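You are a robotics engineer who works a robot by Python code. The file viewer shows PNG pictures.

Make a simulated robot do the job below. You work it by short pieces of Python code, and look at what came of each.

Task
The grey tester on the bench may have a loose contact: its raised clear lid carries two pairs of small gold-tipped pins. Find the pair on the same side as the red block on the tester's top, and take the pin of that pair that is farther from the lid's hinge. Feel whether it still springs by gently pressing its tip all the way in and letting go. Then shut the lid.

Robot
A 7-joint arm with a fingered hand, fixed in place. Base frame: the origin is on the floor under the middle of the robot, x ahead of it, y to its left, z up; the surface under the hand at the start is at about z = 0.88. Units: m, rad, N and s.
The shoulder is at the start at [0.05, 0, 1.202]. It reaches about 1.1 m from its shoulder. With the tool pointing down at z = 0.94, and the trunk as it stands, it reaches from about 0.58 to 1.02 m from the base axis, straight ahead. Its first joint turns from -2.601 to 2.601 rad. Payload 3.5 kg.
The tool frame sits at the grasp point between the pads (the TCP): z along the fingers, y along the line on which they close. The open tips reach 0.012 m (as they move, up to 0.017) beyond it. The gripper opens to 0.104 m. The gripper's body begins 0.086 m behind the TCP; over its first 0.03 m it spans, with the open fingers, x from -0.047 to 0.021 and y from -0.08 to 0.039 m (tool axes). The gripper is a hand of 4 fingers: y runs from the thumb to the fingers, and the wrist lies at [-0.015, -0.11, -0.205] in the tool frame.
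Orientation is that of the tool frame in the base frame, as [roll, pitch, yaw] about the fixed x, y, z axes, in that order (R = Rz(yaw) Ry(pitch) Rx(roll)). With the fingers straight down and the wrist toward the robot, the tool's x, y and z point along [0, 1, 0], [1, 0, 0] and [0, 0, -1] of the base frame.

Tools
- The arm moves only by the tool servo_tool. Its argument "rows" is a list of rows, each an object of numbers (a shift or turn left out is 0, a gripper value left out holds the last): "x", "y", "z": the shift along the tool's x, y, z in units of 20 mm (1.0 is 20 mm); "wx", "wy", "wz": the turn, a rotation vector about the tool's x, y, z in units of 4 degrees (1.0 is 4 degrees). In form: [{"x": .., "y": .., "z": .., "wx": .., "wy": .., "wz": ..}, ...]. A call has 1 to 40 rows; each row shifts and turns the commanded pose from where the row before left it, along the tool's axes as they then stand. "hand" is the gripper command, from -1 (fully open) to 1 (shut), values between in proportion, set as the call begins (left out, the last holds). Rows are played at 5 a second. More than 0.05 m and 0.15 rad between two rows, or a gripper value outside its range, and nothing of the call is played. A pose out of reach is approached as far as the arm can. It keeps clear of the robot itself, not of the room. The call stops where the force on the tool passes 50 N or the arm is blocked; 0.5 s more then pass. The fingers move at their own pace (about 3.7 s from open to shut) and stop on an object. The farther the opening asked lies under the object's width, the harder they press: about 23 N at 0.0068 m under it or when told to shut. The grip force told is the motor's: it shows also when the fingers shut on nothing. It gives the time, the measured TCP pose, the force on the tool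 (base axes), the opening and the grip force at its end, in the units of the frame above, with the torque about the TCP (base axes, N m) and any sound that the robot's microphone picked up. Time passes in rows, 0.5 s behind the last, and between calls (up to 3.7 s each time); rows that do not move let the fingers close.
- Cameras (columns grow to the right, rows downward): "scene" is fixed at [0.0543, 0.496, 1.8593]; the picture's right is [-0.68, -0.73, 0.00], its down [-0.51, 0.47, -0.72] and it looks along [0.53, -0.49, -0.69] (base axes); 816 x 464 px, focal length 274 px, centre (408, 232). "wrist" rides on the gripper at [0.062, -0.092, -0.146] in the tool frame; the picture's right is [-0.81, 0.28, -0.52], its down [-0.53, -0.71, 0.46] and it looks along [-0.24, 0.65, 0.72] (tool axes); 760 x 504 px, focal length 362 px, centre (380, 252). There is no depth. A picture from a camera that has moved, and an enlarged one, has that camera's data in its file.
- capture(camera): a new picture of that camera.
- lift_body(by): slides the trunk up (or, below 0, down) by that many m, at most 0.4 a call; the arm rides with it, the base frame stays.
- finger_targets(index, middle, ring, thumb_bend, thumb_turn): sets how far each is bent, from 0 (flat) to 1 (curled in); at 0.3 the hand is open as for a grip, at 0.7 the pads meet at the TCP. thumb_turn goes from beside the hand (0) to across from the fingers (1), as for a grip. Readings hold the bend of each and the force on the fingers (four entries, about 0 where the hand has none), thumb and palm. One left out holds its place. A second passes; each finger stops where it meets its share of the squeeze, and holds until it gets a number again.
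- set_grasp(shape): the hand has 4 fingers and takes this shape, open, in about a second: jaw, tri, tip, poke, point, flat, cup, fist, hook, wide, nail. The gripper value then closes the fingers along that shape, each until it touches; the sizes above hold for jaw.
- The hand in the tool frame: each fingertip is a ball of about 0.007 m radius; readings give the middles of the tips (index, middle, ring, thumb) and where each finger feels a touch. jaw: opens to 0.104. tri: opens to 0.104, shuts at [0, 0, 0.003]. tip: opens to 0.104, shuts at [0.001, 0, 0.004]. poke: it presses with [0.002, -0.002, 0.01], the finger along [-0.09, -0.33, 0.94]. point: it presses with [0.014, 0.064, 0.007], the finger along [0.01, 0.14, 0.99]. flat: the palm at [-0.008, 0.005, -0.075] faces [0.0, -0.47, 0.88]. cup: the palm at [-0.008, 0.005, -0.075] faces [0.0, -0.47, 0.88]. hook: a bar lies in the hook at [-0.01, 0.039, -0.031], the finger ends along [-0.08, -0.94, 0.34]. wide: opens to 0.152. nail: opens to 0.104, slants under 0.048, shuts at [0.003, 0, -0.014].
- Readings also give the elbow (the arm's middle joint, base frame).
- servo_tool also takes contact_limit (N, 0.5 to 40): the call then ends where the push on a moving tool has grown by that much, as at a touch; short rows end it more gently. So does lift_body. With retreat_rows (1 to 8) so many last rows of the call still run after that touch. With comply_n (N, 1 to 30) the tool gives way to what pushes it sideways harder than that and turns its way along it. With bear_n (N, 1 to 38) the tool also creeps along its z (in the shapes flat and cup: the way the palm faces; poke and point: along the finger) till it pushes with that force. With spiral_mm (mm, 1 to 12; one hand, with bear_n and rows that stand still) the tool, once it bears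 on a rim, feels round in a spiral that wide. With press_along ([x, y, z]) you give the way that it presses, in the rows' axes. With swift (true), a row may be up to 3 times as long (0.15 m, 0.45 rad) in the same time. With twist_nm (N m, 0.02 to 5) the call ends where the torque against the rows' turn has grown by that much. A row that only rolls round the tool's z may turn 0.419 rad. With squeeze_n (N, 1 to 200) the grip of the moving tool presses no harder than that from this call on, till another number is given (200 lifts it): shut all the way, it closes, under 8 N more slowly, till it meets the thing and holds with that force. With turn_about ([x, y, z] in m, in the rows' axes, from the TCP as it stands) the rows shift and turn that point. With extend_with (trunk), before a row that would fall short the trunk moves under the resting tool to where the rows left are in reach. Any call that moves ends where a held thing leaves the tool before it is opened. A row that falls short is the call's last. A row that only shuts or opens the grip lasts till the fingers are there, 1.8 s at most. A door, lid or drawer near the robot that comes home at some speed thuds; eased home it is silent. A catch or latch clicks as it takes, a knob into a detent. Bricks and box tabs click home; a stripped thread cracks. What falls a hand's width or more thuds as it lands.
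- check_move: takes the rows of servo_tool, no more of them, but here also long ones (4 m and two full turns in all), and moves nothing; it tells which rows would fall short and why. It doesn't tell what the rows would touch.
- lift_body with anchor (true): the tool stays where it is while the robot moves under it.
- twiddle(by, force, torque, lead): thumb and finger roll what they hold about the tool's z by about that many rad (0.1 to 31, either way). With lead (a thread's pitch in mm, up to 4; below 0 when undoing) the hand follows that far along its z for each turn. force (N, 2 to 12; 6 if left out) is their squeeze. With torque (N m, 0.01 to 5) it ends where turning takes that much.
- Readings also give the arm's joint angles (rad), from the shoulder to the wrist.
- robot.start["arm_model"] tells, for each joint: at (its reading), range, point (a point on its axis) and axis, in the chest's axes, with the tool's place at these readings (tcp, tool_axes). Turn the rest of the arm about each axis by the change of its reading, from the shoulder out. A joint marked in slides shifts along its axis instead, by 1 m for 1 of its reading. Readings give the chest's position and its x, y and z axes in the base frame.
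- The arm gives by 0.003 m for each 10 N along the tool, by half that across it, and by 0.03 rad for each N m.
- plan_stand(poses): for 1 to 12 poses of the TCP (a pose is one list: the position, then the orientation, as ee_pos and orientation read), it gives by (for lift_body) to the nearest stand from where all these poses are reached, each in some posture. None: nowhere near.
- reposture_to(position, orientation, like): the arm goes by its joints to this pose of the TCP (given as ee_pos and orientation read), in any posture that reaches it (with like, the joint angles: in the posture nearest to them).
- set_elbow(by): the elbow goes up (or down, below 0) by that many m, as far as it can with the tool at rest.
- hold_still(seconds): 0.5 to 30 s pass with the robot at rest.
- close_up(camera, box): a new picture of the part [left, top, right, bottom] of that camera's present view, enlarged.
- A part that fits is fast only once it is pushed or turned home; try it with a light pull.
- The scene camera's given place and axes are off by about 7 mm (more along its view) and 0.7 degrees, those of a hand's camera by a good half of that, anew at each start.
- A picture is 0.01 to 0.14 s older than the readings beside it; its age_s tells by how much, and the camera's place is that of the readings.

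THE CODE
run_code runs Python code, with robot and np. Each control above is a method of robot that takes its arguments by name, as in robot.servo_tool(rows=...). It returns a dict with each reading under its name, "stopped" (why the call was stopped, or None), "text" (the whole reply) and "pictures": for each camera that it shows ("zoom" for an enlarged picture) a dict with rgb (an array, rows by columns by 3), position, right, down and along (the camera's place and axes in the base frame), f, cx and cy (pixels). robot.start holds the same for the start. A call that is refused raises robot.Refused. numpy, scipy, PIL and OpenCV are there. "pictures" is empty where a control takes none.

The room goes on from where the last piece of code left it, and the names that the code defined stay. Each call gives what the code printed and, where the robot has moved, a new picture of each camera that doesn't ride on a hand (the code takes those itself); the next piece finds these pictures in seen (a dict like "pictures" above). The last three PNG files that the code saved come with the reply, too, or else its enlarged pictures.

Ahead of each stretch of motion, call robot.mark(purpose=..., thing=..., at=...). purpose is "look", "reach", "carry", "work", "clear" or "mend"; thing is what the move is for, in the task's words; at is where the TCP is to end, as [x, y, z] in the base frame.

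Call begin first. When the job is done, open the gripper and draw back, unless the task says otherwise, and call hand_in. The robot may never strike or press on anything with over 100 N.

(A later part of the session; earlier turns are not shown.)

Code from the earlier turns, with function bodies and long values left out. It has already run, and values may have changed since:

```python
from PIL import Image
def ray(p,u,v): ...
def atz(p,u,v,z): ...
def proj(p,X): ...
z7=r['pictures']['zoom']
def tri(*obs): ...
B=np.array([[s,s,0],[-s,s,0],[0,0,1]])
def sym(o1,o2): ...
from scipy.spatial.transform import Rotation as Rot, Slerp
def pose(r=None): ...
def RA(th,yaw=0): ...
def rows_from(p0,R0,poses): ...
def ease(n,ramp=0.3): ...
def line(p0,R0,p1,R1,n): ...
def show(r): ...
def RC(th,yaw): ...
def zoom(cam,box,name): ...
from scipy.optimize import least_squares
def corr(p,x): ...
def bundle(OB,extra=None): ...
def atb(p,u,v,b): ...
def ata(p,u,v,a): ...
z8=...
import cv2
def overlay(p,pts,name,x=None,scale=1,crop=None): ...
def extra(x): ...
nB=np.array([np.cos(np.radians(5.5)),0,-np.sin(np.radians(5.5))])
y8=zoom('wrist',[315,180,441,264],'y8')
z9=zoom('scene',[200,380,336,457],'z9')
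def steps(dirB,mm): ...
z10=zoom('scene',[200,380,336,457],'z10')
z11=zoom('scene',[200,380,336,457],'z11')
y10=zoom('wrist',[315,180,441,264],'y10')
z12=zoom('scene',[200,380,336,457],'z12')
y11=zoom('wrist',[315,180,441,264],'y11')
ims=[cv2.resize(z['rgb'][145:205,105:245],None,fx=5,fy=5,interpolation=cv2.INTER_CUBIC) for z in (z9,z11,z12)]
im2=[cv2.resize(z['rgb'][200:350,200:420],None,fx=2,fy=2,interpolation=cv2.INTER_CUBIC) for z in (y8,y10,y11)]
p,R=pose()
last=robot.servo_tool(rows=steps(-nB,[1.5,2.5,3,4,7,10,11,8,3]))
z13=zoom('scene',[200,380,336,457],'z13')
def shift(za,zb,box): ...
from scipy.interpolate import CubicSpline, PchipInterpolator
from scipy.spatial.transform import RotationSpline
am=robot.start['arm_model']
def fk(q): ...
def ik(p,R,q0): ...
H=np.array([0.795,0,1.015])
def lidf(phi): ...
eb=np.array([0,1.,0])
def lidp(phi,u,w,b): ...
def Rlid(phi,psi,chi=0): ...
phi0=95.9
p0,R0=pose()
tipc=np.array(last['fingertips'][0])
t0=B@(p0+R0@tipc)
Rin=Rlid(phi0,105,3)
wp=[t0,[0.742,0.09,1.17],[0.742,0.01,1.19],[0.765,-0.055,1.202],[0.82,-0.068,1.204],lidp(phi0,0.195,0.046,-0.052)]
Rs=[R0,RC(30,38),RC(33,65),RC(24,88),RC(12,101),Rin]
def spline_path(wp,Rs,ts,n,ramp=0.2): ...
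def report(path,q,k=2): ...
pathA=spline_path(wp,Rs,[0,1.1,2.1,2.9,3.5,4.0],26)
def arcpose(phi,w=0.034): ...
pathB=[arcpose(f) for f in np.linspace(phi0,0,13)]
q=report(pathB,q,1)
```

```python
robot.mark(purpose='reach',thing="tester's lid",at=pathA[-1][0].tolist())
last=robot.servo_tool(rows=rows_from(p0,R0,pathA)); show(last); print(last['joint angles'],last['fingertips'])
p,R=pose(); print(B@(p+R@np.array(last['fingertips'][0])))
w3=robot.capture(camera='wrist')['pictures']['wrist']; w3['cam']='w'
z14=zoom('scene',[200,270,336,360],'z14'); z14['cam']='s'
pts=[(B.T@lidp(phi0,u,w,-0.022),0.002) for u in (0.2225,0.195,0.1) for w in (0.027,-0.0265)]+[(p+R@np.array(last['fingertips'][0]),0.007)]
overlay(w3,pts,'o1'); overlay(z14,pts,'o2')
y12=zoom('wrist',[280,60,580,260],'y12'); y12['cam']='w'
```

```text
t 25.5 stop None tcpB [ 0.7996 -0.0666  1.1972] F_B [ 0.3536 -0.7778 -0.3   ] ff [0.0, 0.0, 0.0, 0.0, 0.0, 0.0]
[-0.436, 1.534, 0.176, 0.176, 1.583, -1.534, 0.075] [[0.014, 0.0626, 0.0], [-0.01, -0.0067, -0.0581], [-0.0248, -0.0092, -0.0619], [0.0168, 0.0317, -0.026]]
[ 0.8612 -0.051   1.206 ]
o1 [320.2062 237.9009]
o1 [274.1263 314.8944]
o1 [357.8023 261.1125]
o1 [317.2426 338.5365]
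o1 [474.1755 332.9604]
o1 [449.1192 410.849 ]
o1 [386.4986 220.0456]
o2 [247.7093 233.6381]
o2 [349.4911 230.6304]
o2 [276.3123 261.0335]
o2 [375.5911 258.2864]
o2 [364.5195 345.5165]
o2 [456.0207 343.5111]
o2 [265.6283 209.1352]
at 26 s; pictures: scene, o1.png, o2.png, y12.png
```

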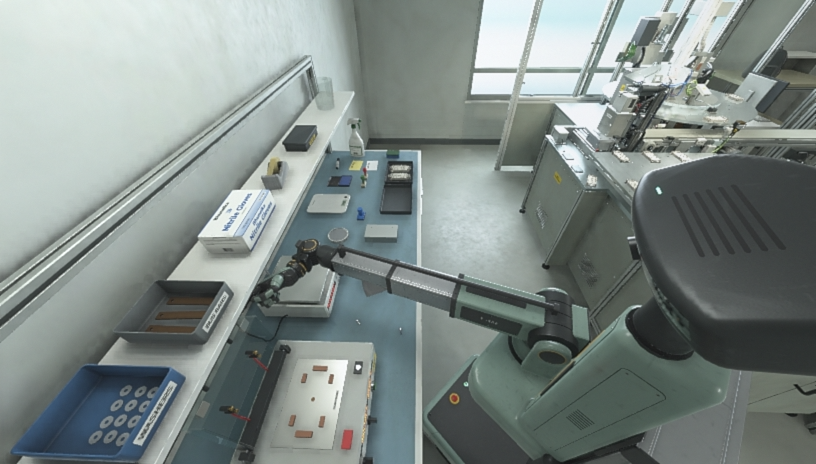

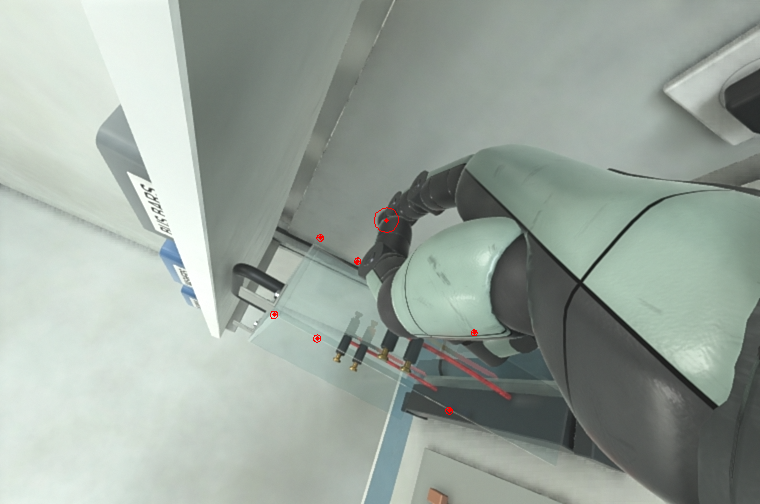

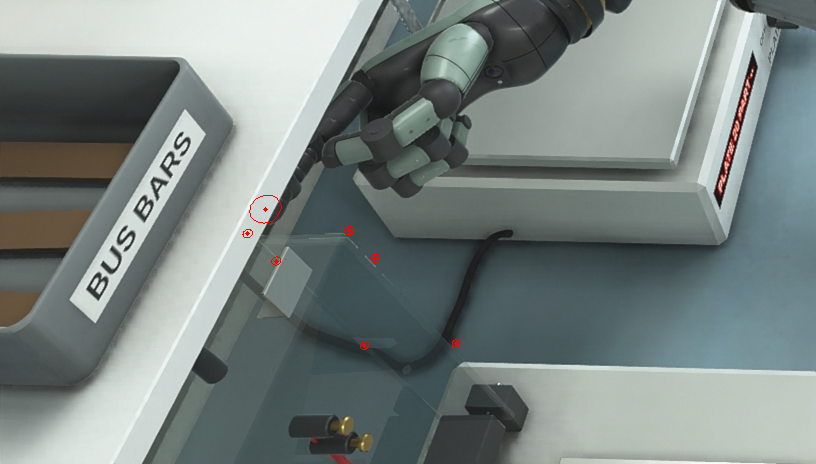

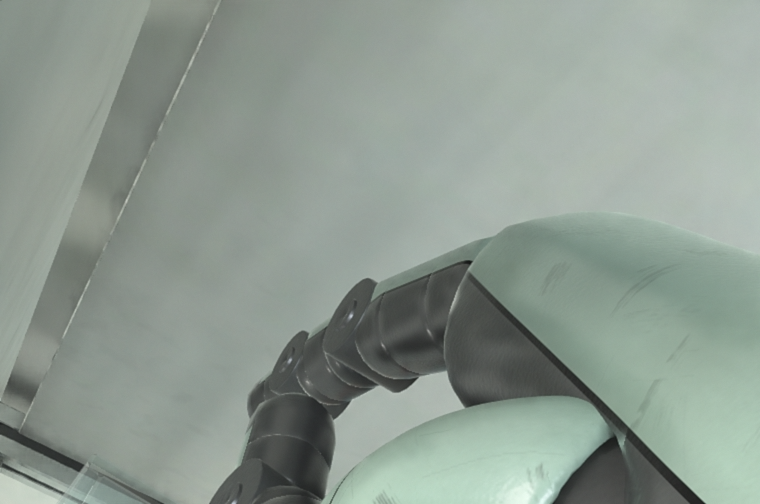

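```python
def arcpose(phi,w=0.031,b=-0.003):
    s_=min(1,(phi0-phi)/phi0)
    R=Rlid(max(phi,0),105+50*s_,3-40*s_)
    return B.T@lidp(phi,0.195,w,b)-R@tipc,R
p0,R0=pose(); t0=B@(p0+R0@tipc)
inp=spline_path([t0,lidp(phi0,0.195,0.044,-0.02),lidp(phi0,0.195,0.040,-0.007),lidp(phi0,0.195,0.032,-0.003)],[R0,Rin,Rin,Rin],[0,3.1,4.5,5.6],8,0.3)
arc=[arcpose(phi0+(65-phi0)*u) for u in ease(14,0.3)]
robot.mark(purpose='work',thing="tester's lid: shut it",at=arc[-1][0].tolist())
last=robot.servo_tool(rows=rows_from(p0,R0,inp+arc)); show(last); print(last['text'])
p,R=pose(); print(B@(p+R@np.array(last['fingertips'][0])))
w4=robot.capture(camera='wrist')['pictures']['wrist']; w4['cam']='w'
z15=zoom('scene',[190,270,430,464],'z15'); z15['cam']='s'
pts=[(B.T@lidp(65,u,w,-0.02),0.002) for u in (0.2225,0.1) for w in (0.024,-0.0265)]+[(p+R@np.array(last['fingertips'][0]),0.007)]
overlay(w4,pts,'o1'); overlay(z15,pts,'z15')
```

```text
t 30.4 stop None tcpB [ 0.6954 -0.038   1.1738] F_B [ 2.3335  1.2021 -0.1   ] ff [2.3, 0.1, 0.0, 0.0, 0.0, 0.0]
time: 30.4
ee_pos: [0.5186, 0.4648, 1.1738]
orientation: [2.466, -1.106, -2.749]
ft_force: [0.8, 2.5, -0.1]
moment: [-0.06, 0.05, -0.04]
width: 0.0961
finger_force: 0.1
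shape: point
bend: [0.29, 1.0, 1.0, 0.98, 0.88]
finger forces: [2.3, 0.1, 0.0, 0.0, 0.0, 0.0]
fingertips: [[0.0138, 0.0622, 0.0002], [-0.01, -0.0067, -0.0581], [-0.0248, -0.0092, -0.0619], [0.0168, 0.0317, -0.026]]
touch: [[0.013, 0.0579, 0.0037], -, -, -]
joint angles: [-0.443, 1.571, 0.15, 0.15, 1.459, -1.742, -0.471]
elbow: [0.5908, 0.2585, 1.2018]
joints allow a turn about the tool's z of: [1.745, -0.524]
trunk travel left (down, up): [-0.687, 0.023]
chest position: [-0.0005, 0.0005, 1.2023]
chest axes: [[1.0, 0.0, 0.0002], [0.0, 1.0, -0.0012], [-0.0002, 0.0012, 1.0]]
[ 0.7403 -0.004   1.2035]
o1 [355.866  199.4612]
o1 [301.4883 286.9434]
o1 [503.1259 311.0871]
o1 [467.0273 382.8881]
o1 [388.747  221.1509]
z15 [347.4599 116.0561]
z15 [394.9826 126.8539]
z15 [333.3064 161.5832]
z15 [376.4186 170.5189]
z15 [332.8529 140.0985]
at 30 s; pictures: scene, o1.png, z15.png
```

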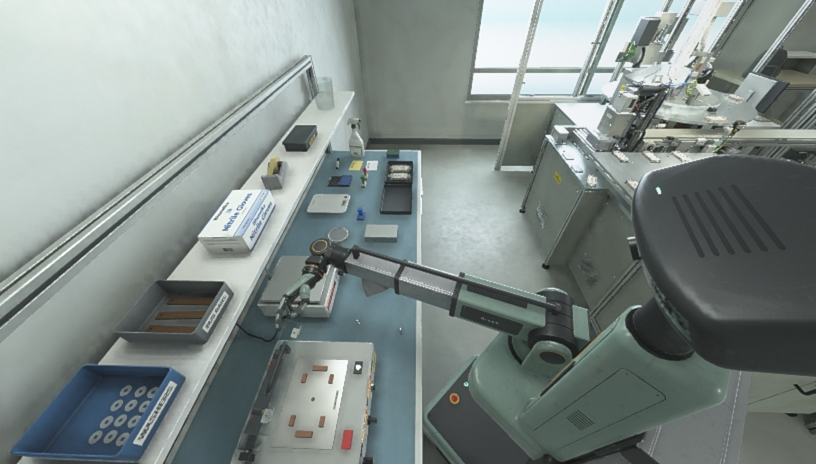

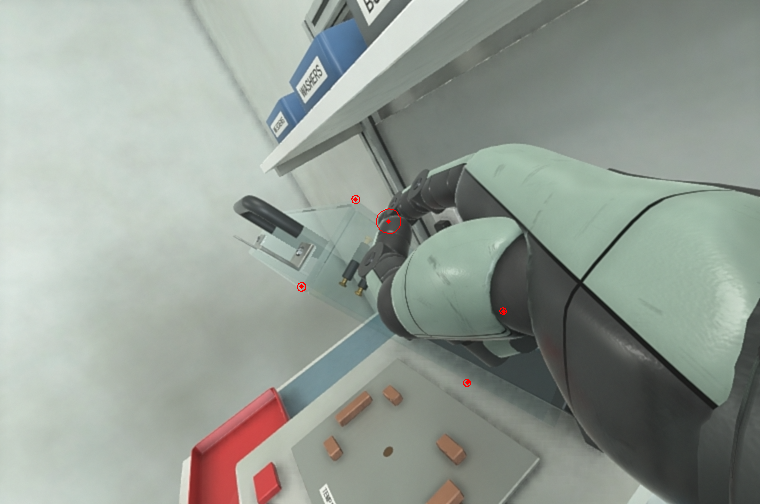

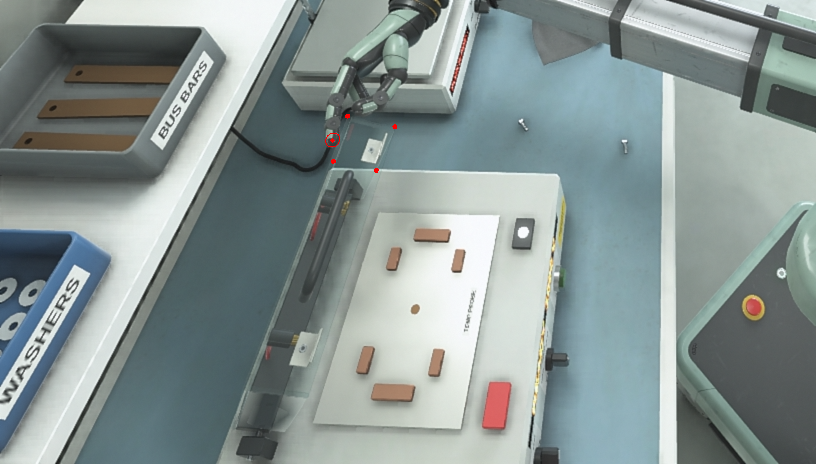

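```python
pc_,Rc_=arc[-1]
arc=[arcpose(65+(32-65)*u) for u in ease(13,0.25)]
robot.mark(purpose='work',thing="tester's lid: shut it",at=arc[-1][0].tolist())
last=robot.servo_tool(rows=rows_from(pc_,Rc_,arc)); show(last); print(last['text'])
p,R=pose(); print(B@(p+R@np.array(last['fingertips'][0])))
w5=robot.capture(camera='wrist')['pictures']['wrist']; w5['cam']='w'
z16=zoom('scene',[190,270,430,464],'z16'); z16['cam']='s'
pts=[(B.T@lidp(32,u,w,-0.02),0.002) for u in (0.2225,0.1) for w in (0.024,-0.0265)]+[(p+R@np.array(last['fingertips'][0]),0.007)]
overlay(w5,pts,'o1'); overlay(z16,pts,'z16')
```

```text
t 33.6 stop None tcpB [ 0.6186 -0.0513  1.1128] F_B [ 1.0607 -0.3536 -0.2   ] ff [1.2, 0.0, 0.1, 0.1, 0.0, 0.0]
time: 33.6
ee_pos: [0.4737, 0.4012, 1.1128]
orientation: [2.66, -0.505, -2.832]
ft_force: [1.0, 0.5, -0.2]
moment: [0.0, 0.06, -0.05]
width: 0.0961
finger_force: 0.1
shape: point
bend: [0.3, 1.0, 1.0, 0.98, 0.88]
finger forces: [1.2, 0.0, 0.1, 0.1, 0.0, 0.0]
fingertips: [[0.0138, 0.0612, -0.0002], [-0.01, -0.0067, -0.0581], [-0.0248, -0.0092, -0.0619], [0.0168, 0.0317, -0.026]]
touch: [[0.013, 0.0585, 0.0041], -, -, -]
joint angles: [-0.407, 1.6, 0.103, 0.103, 1.187, -1.702, -1.044]
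elbow: [0.5122, 0.2, 1.2153]
joints allow a turn about the tool's z of: [2.618, 0.0]
trunk travel left (down, up): [-0.687, 0.023]
chest position: [-0.0007, 0.0001, 1.2023]
chest axes: [[1.0, 0.0, 0.0003], [0.0, 1.0, -0.0009], [-0.0003, 0.0009, 1.0]]
[ 0.645  -0.0039  1.1444]
o1 [363.9582 219.9322]
o1 [308.0071 300.3791]
o1 [486.2892 297.1555]
o1 [443.7413 352.4886]
o1 [391.1756 221.36  ]
z16 [456.8917 150.3489]
z16 [486.1845 167.5876]
z16 [382.5399 172.8531]
z16 [412.803  188.3217]
z16 [432.529  166.8645]
at 34 s; pictures: scene, o1.png, z16.png
```

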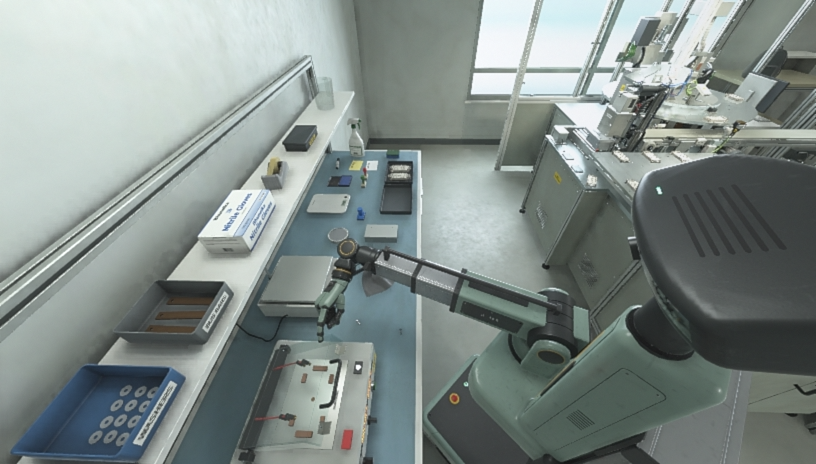

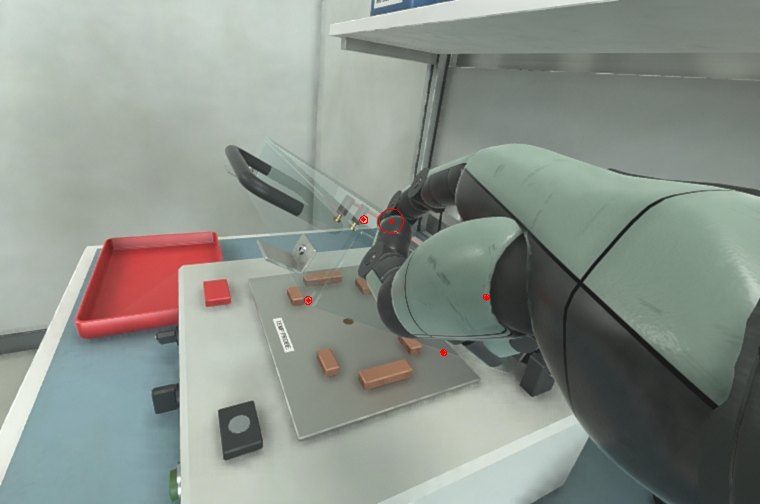

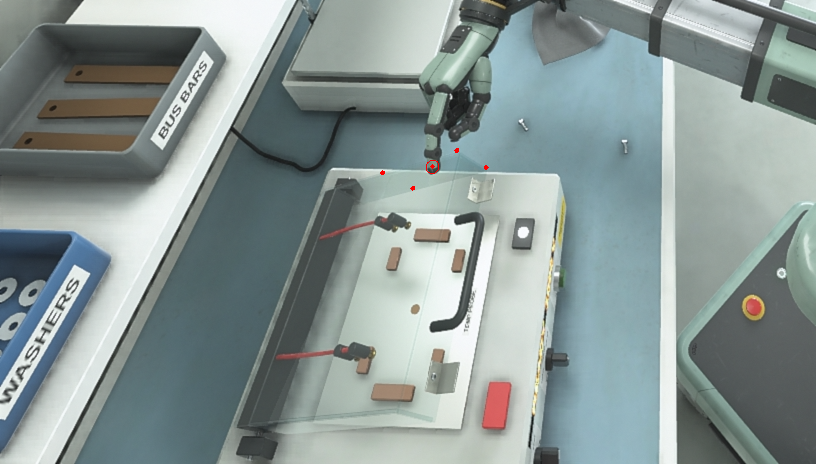

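```python
pc_,Rc_=arc[-1]
arc=[arcpose(32+(3-32)*u) for u in ease(13,0.3)]
robot.mark(purpose='work',thing="tester's lid: shut it",at=arcpose(0)[0].tolist())
last=robot.servo_tool(rows=rows_from(pc_,Rc_,arc)); show(last)
if last['finger forces'][0]<3:
    fin=[arcpose(f) for f in np.arange(2.7,-2.2,-0.3)]
    last=robot.servo_tool(rows=rows_from(*arc[-1],fin),contact_limit=3); show(last)
print(last['text'])
p,R=pose(); print(B@(p+R@np.array(last['fingertips'][0])))
w6=robot.capture(camera='wrist')['pictures']['wrist']; w6['cam']='w'; Image.fromarray(w6['rgb']).save('w6.png')
z17=zoom('scene',[200,310,420,464],'z17'); z17['cam']='s'
y13=zoom('wrist',[150,170,450,370],'y13'); y13['cam']='w'
```

```text
t 36.6 stop None tcpB [ 0.5784 -0.0554  1.028 ] F_B [-0.5657  0.8485 -1.    ] ff [0.1, 0.1, 0.1, 0.0, 0.0, 0.0]
t 39.6 stop stopped in row 12: the force on the tool changed by as much as was asked; the commanded pose now lies on the row's line, as far along as the tool got tcpB [ 0.5762 -0.0559  1.0204] F_B [ 0.6364 -0.495   3.2   ] ff [3.0, 0.0, 0.0, 0.0, 0.0, 0.0]
time: 39.6
ee_pos: [0.4469, 0.3679, 1.0204]
orientation: [2.702, -0.003, -2.998]
ft_force: [0.8, 0.1, 3.2]
moment: [0.2, 0.07, -0.02]
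width: 0.0
finger_force: 0.1
shape: point
bend: [0.28, 1.0, 1.0, 0.98, 0.88]
finger forces: [3.0, 0.0, 0.0, 0.0, 0.0, 0.0]
fingertips: [[0.0142, 0.0631, 0.0006], [-0.01, -0.0067, -0.0581], [-0.0248, -0.0092, -0.0619], [0.0168, 0.0317, -0.026]]
touch: [[0.0139, 0.061, 0.0048], -, -, -]
joint angles: [-0.394, 1.484, 0.04, 0.04, 1.093, -1.309, -1.529]
elbow: [0.3983, 0.1436, 1.1708]
joints allow a turn about the tool's z of: [0.698, -1.396]
trunk travel left (down, up): [-0.687, 0.023]
chest position: [-0.001, -0.0002, 1.2023]
chest axes: [[1.0, 0.0, 0.0006], [0.0, 1.0, -0.0006], [-0.0006, 0.0006, 1.0]]
stopped in row 12: the force on the tool changed by as much as was asked; the commanded pose now lies on the row's line, as far along as the tool got
[ 0.5992 -0.0015  1.0468]
at 40 s; pictures: scene, w6.png, z17.png, y13.png
```

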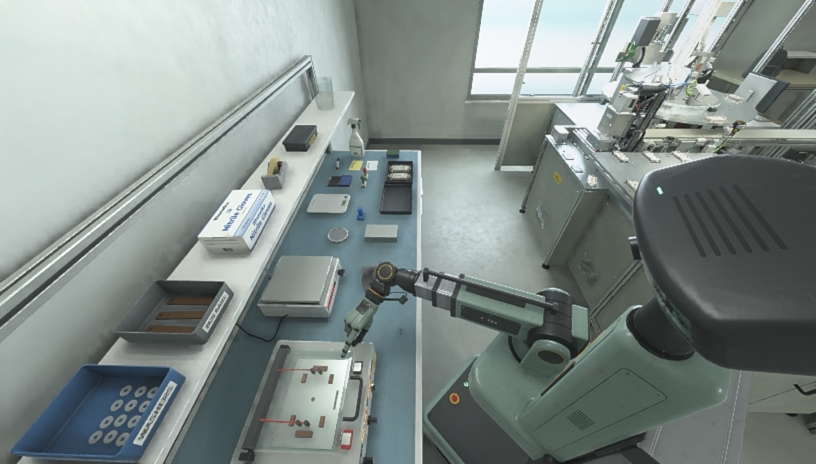

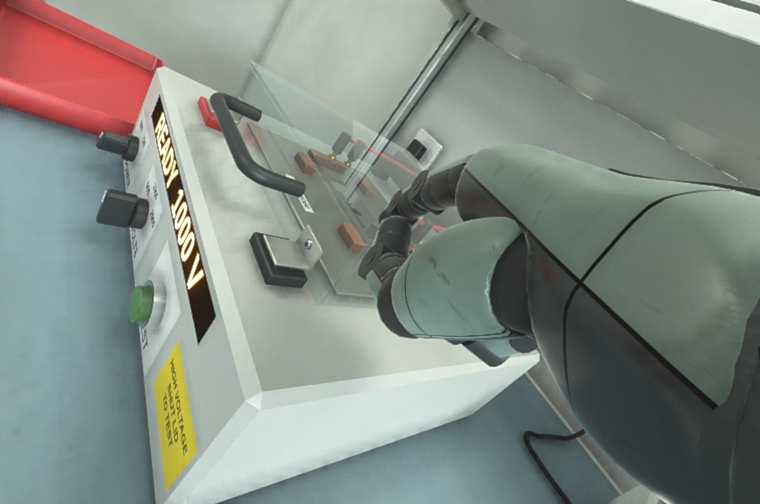

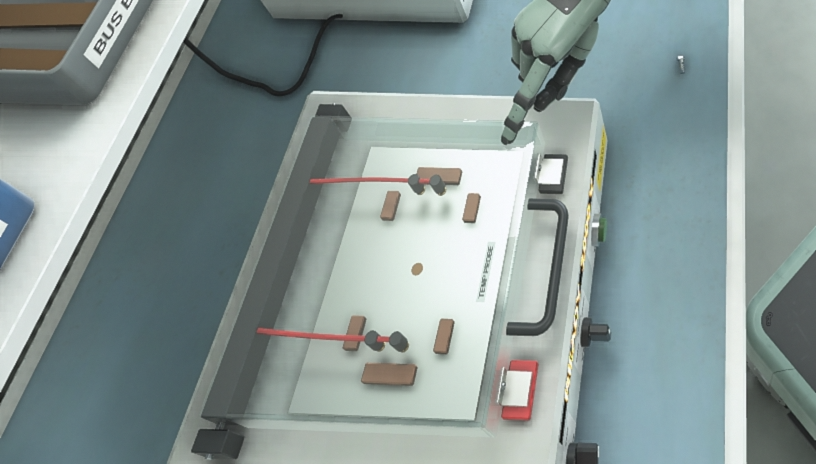

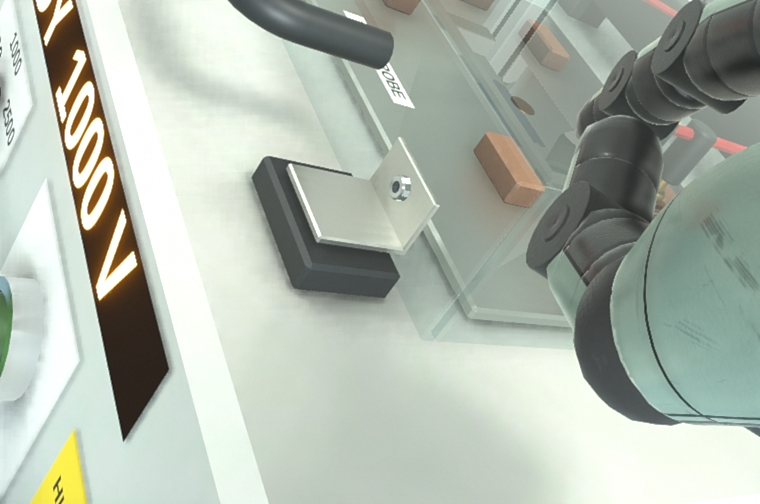

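```python
z18=zoom('scene',[290,330,400,390],'z18'); z18['cam']='s'
y14=zoom('wrist',[240,215,380,310],'y14'); y14['cam']='w'
for n,uv,b in [('rim corner',(421,340),-0.019),('rim back',(570,349),-0.019),('block foot',(385,297),-0.004),('block foot f',(293,289),-0.004),('block top',(396,277),-0.004),('tab f',(317,242),0.001),('tab b',(402,252),0.001)]:
    print(n,atb(y13,*uv,b))
print('top edge',atb(w6,262,392,-0.065),atb(w6,480,359,-0.065))
```

```text
rim corner [ 0.5737 -0.019   0.9926]
rim back [ 0.6241 -0.019   0.9921]
block foot [ 0.5717 -0.004   0.9902]
block foot f [ 0.5478 -0.004   0.9901]
block top [ 0.5707 -0.004   0.9969]
tab f [0.5501 0.001  0.9998]
tab b [0.5724 0.001  1.0003]
top edge [ 0.5262 -0.065   0.9904] [ 0.7174 -0.065   0.9902]
at 40 s; pictures: z18.png, y14.png
```

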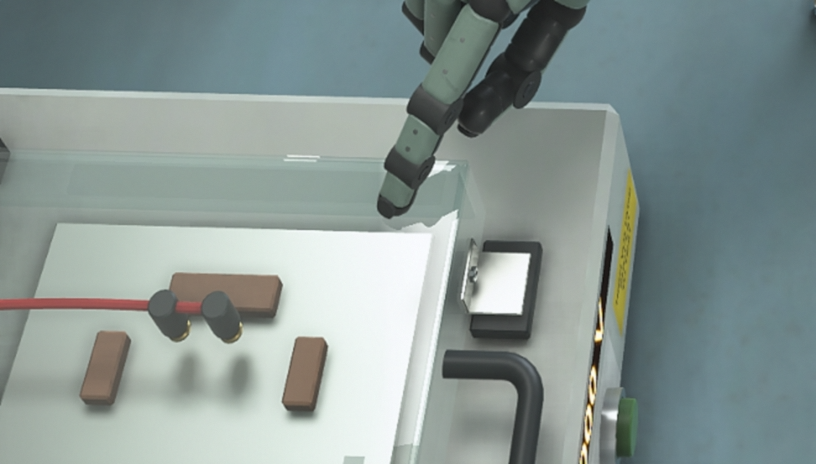

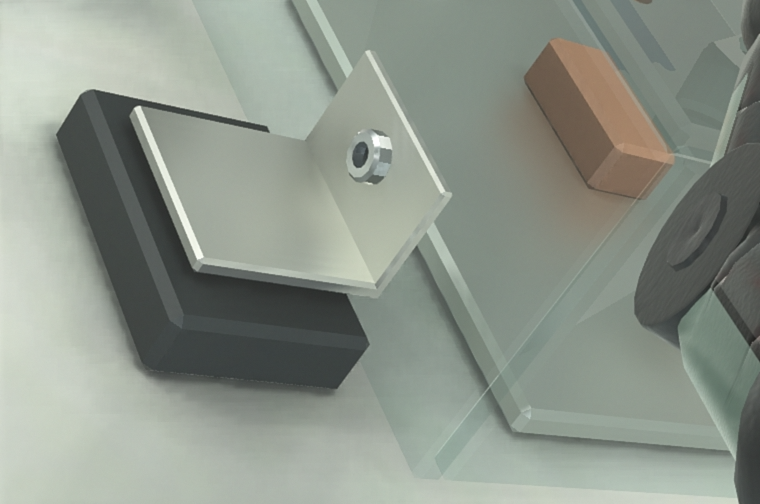

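```python
p0,R0=pose(); pe=p0+B.T@np.array([0.0,-0.04,0.15])
rows=rows_from(p0,R0,line(p0,R0,pe,R0,9))
ck=robot.check_move(rows=rows)['text']; print(ck)
if ck.startswith('every row'):
    robot.mark(purpose='clear',thing="tester's lid",at=pe.tolist())
    last=robot.servo_tool(rows=rows); show(last)
    last=robot.set_grasp(shape='jaw'); print(last['text'])
z19=zoom('scene',[200,310,420,464],'z19')
print('handle',shift(z17,z19,(500,290,570,345)),'tester vs start',shift(z7,zoom('scene',[280,330,420,464],'z20'),(465,285,515,340)))
w7=robot.capture(camera='wrist')['pictures']['wrist']; Image.fromarray(w7['rgb']).save('w7.png')
```

```text
every row is in reach
fingertips at the last pose, as now bent (base frame): [[0.454, 0.396, 1.197], [0.49, 0.312, 1.22], [0.505, 0.31, 1.223], [0.457, 0.355, 1.207]]
t 41.8 stop None tcpB [ 0.5762 -0.0958  1.1693] F_B [-0.2828  0.4243  0.8   ] ff [0.0, 0.0, 0.0, 0.0, 0.0, 0.1]
time: 42.7
ee_pos: [0.4751, 0.3398, 1.1692]
orientation: [2.71, 0.003, -2.997]
ft_force: [-0.1, -0.1, 0.3]
moment: [-0.05, 0.03, -0.01]
width: 0.0958
finger_force: 0.1
shape: jaw
bend: [0.31, 0.33, 0.35, 0.32, 0.97]
finger forces: [0.0, 0.0, 0.0, 0.1, 0.0, 0.0]
fingertips: [[0.0057, 0.059, 0.0014], [-0.011, 0.0555, 0.0037], [-0.0269, 0.0526, 0.0024], [0.0004, -0.0565, 0.0028]]
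joint angles: [-0.325, 1.787, 0.052, 0.052, 1.052, -1.517, -1.297]
elbow: [0.4241, 0.1287, 1.2884]
trunk travel left (down, up): [-0.687, 0.023]
chest position: [-0.0009, -0.0001, 1.2023]
chest axes: [[1.0, 0.0, 0.0005], [0.0, 1.0, -0.0007], [-0.0005, 0.0007, 1.0]]
handle [-0.  0.] tester vs start [0.03 0.01]
at 43 s; pictures: scene, z19.png, z20.png, w7.png
```

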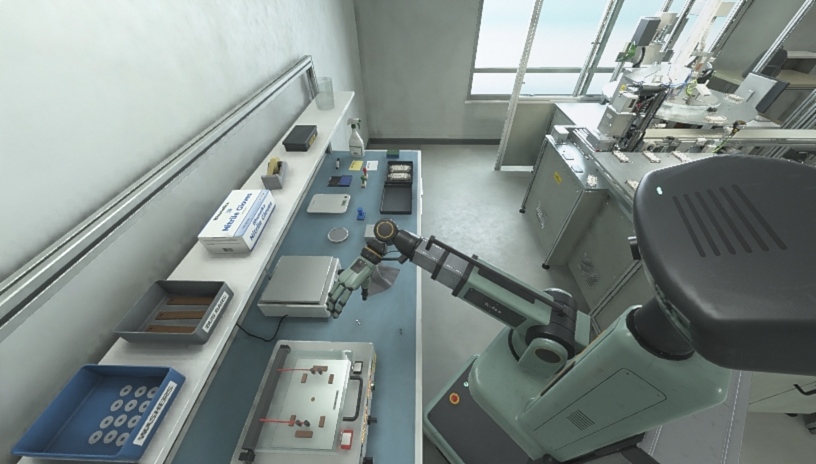

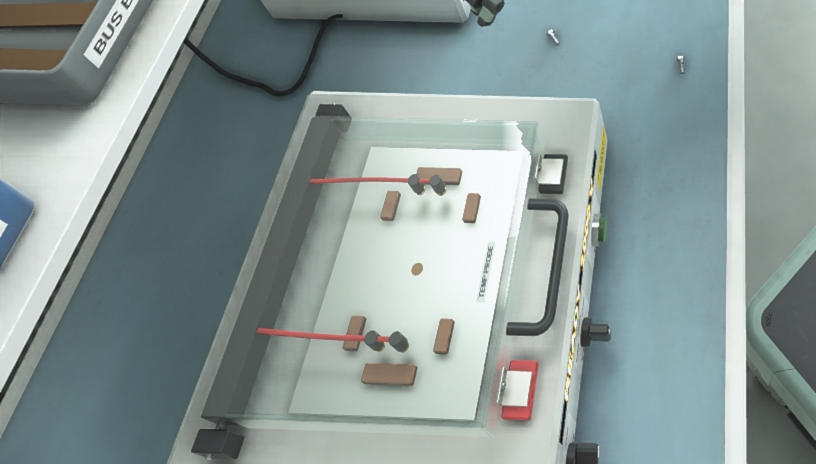

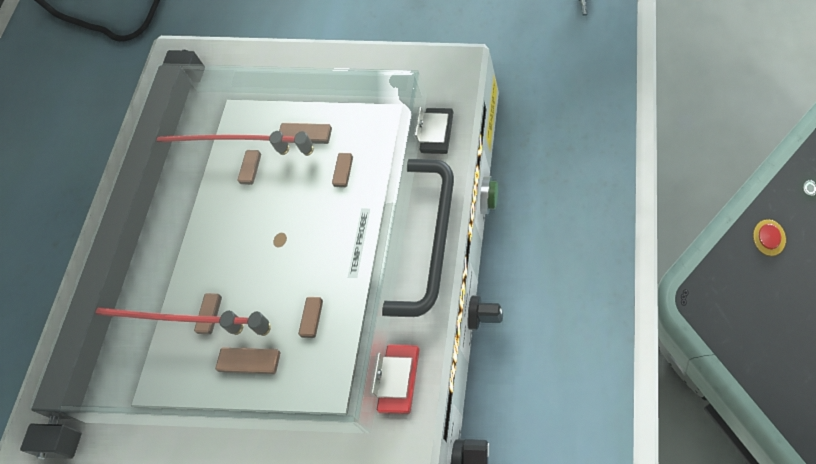

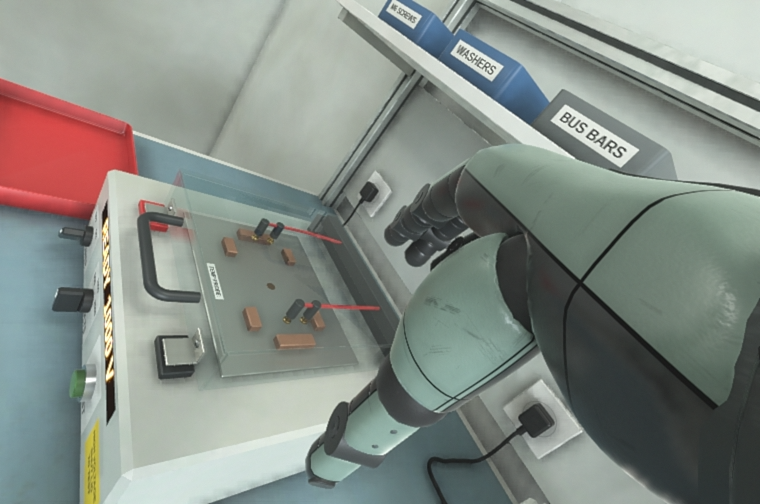

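Request:
hand_in()

```text
Handed in.
```

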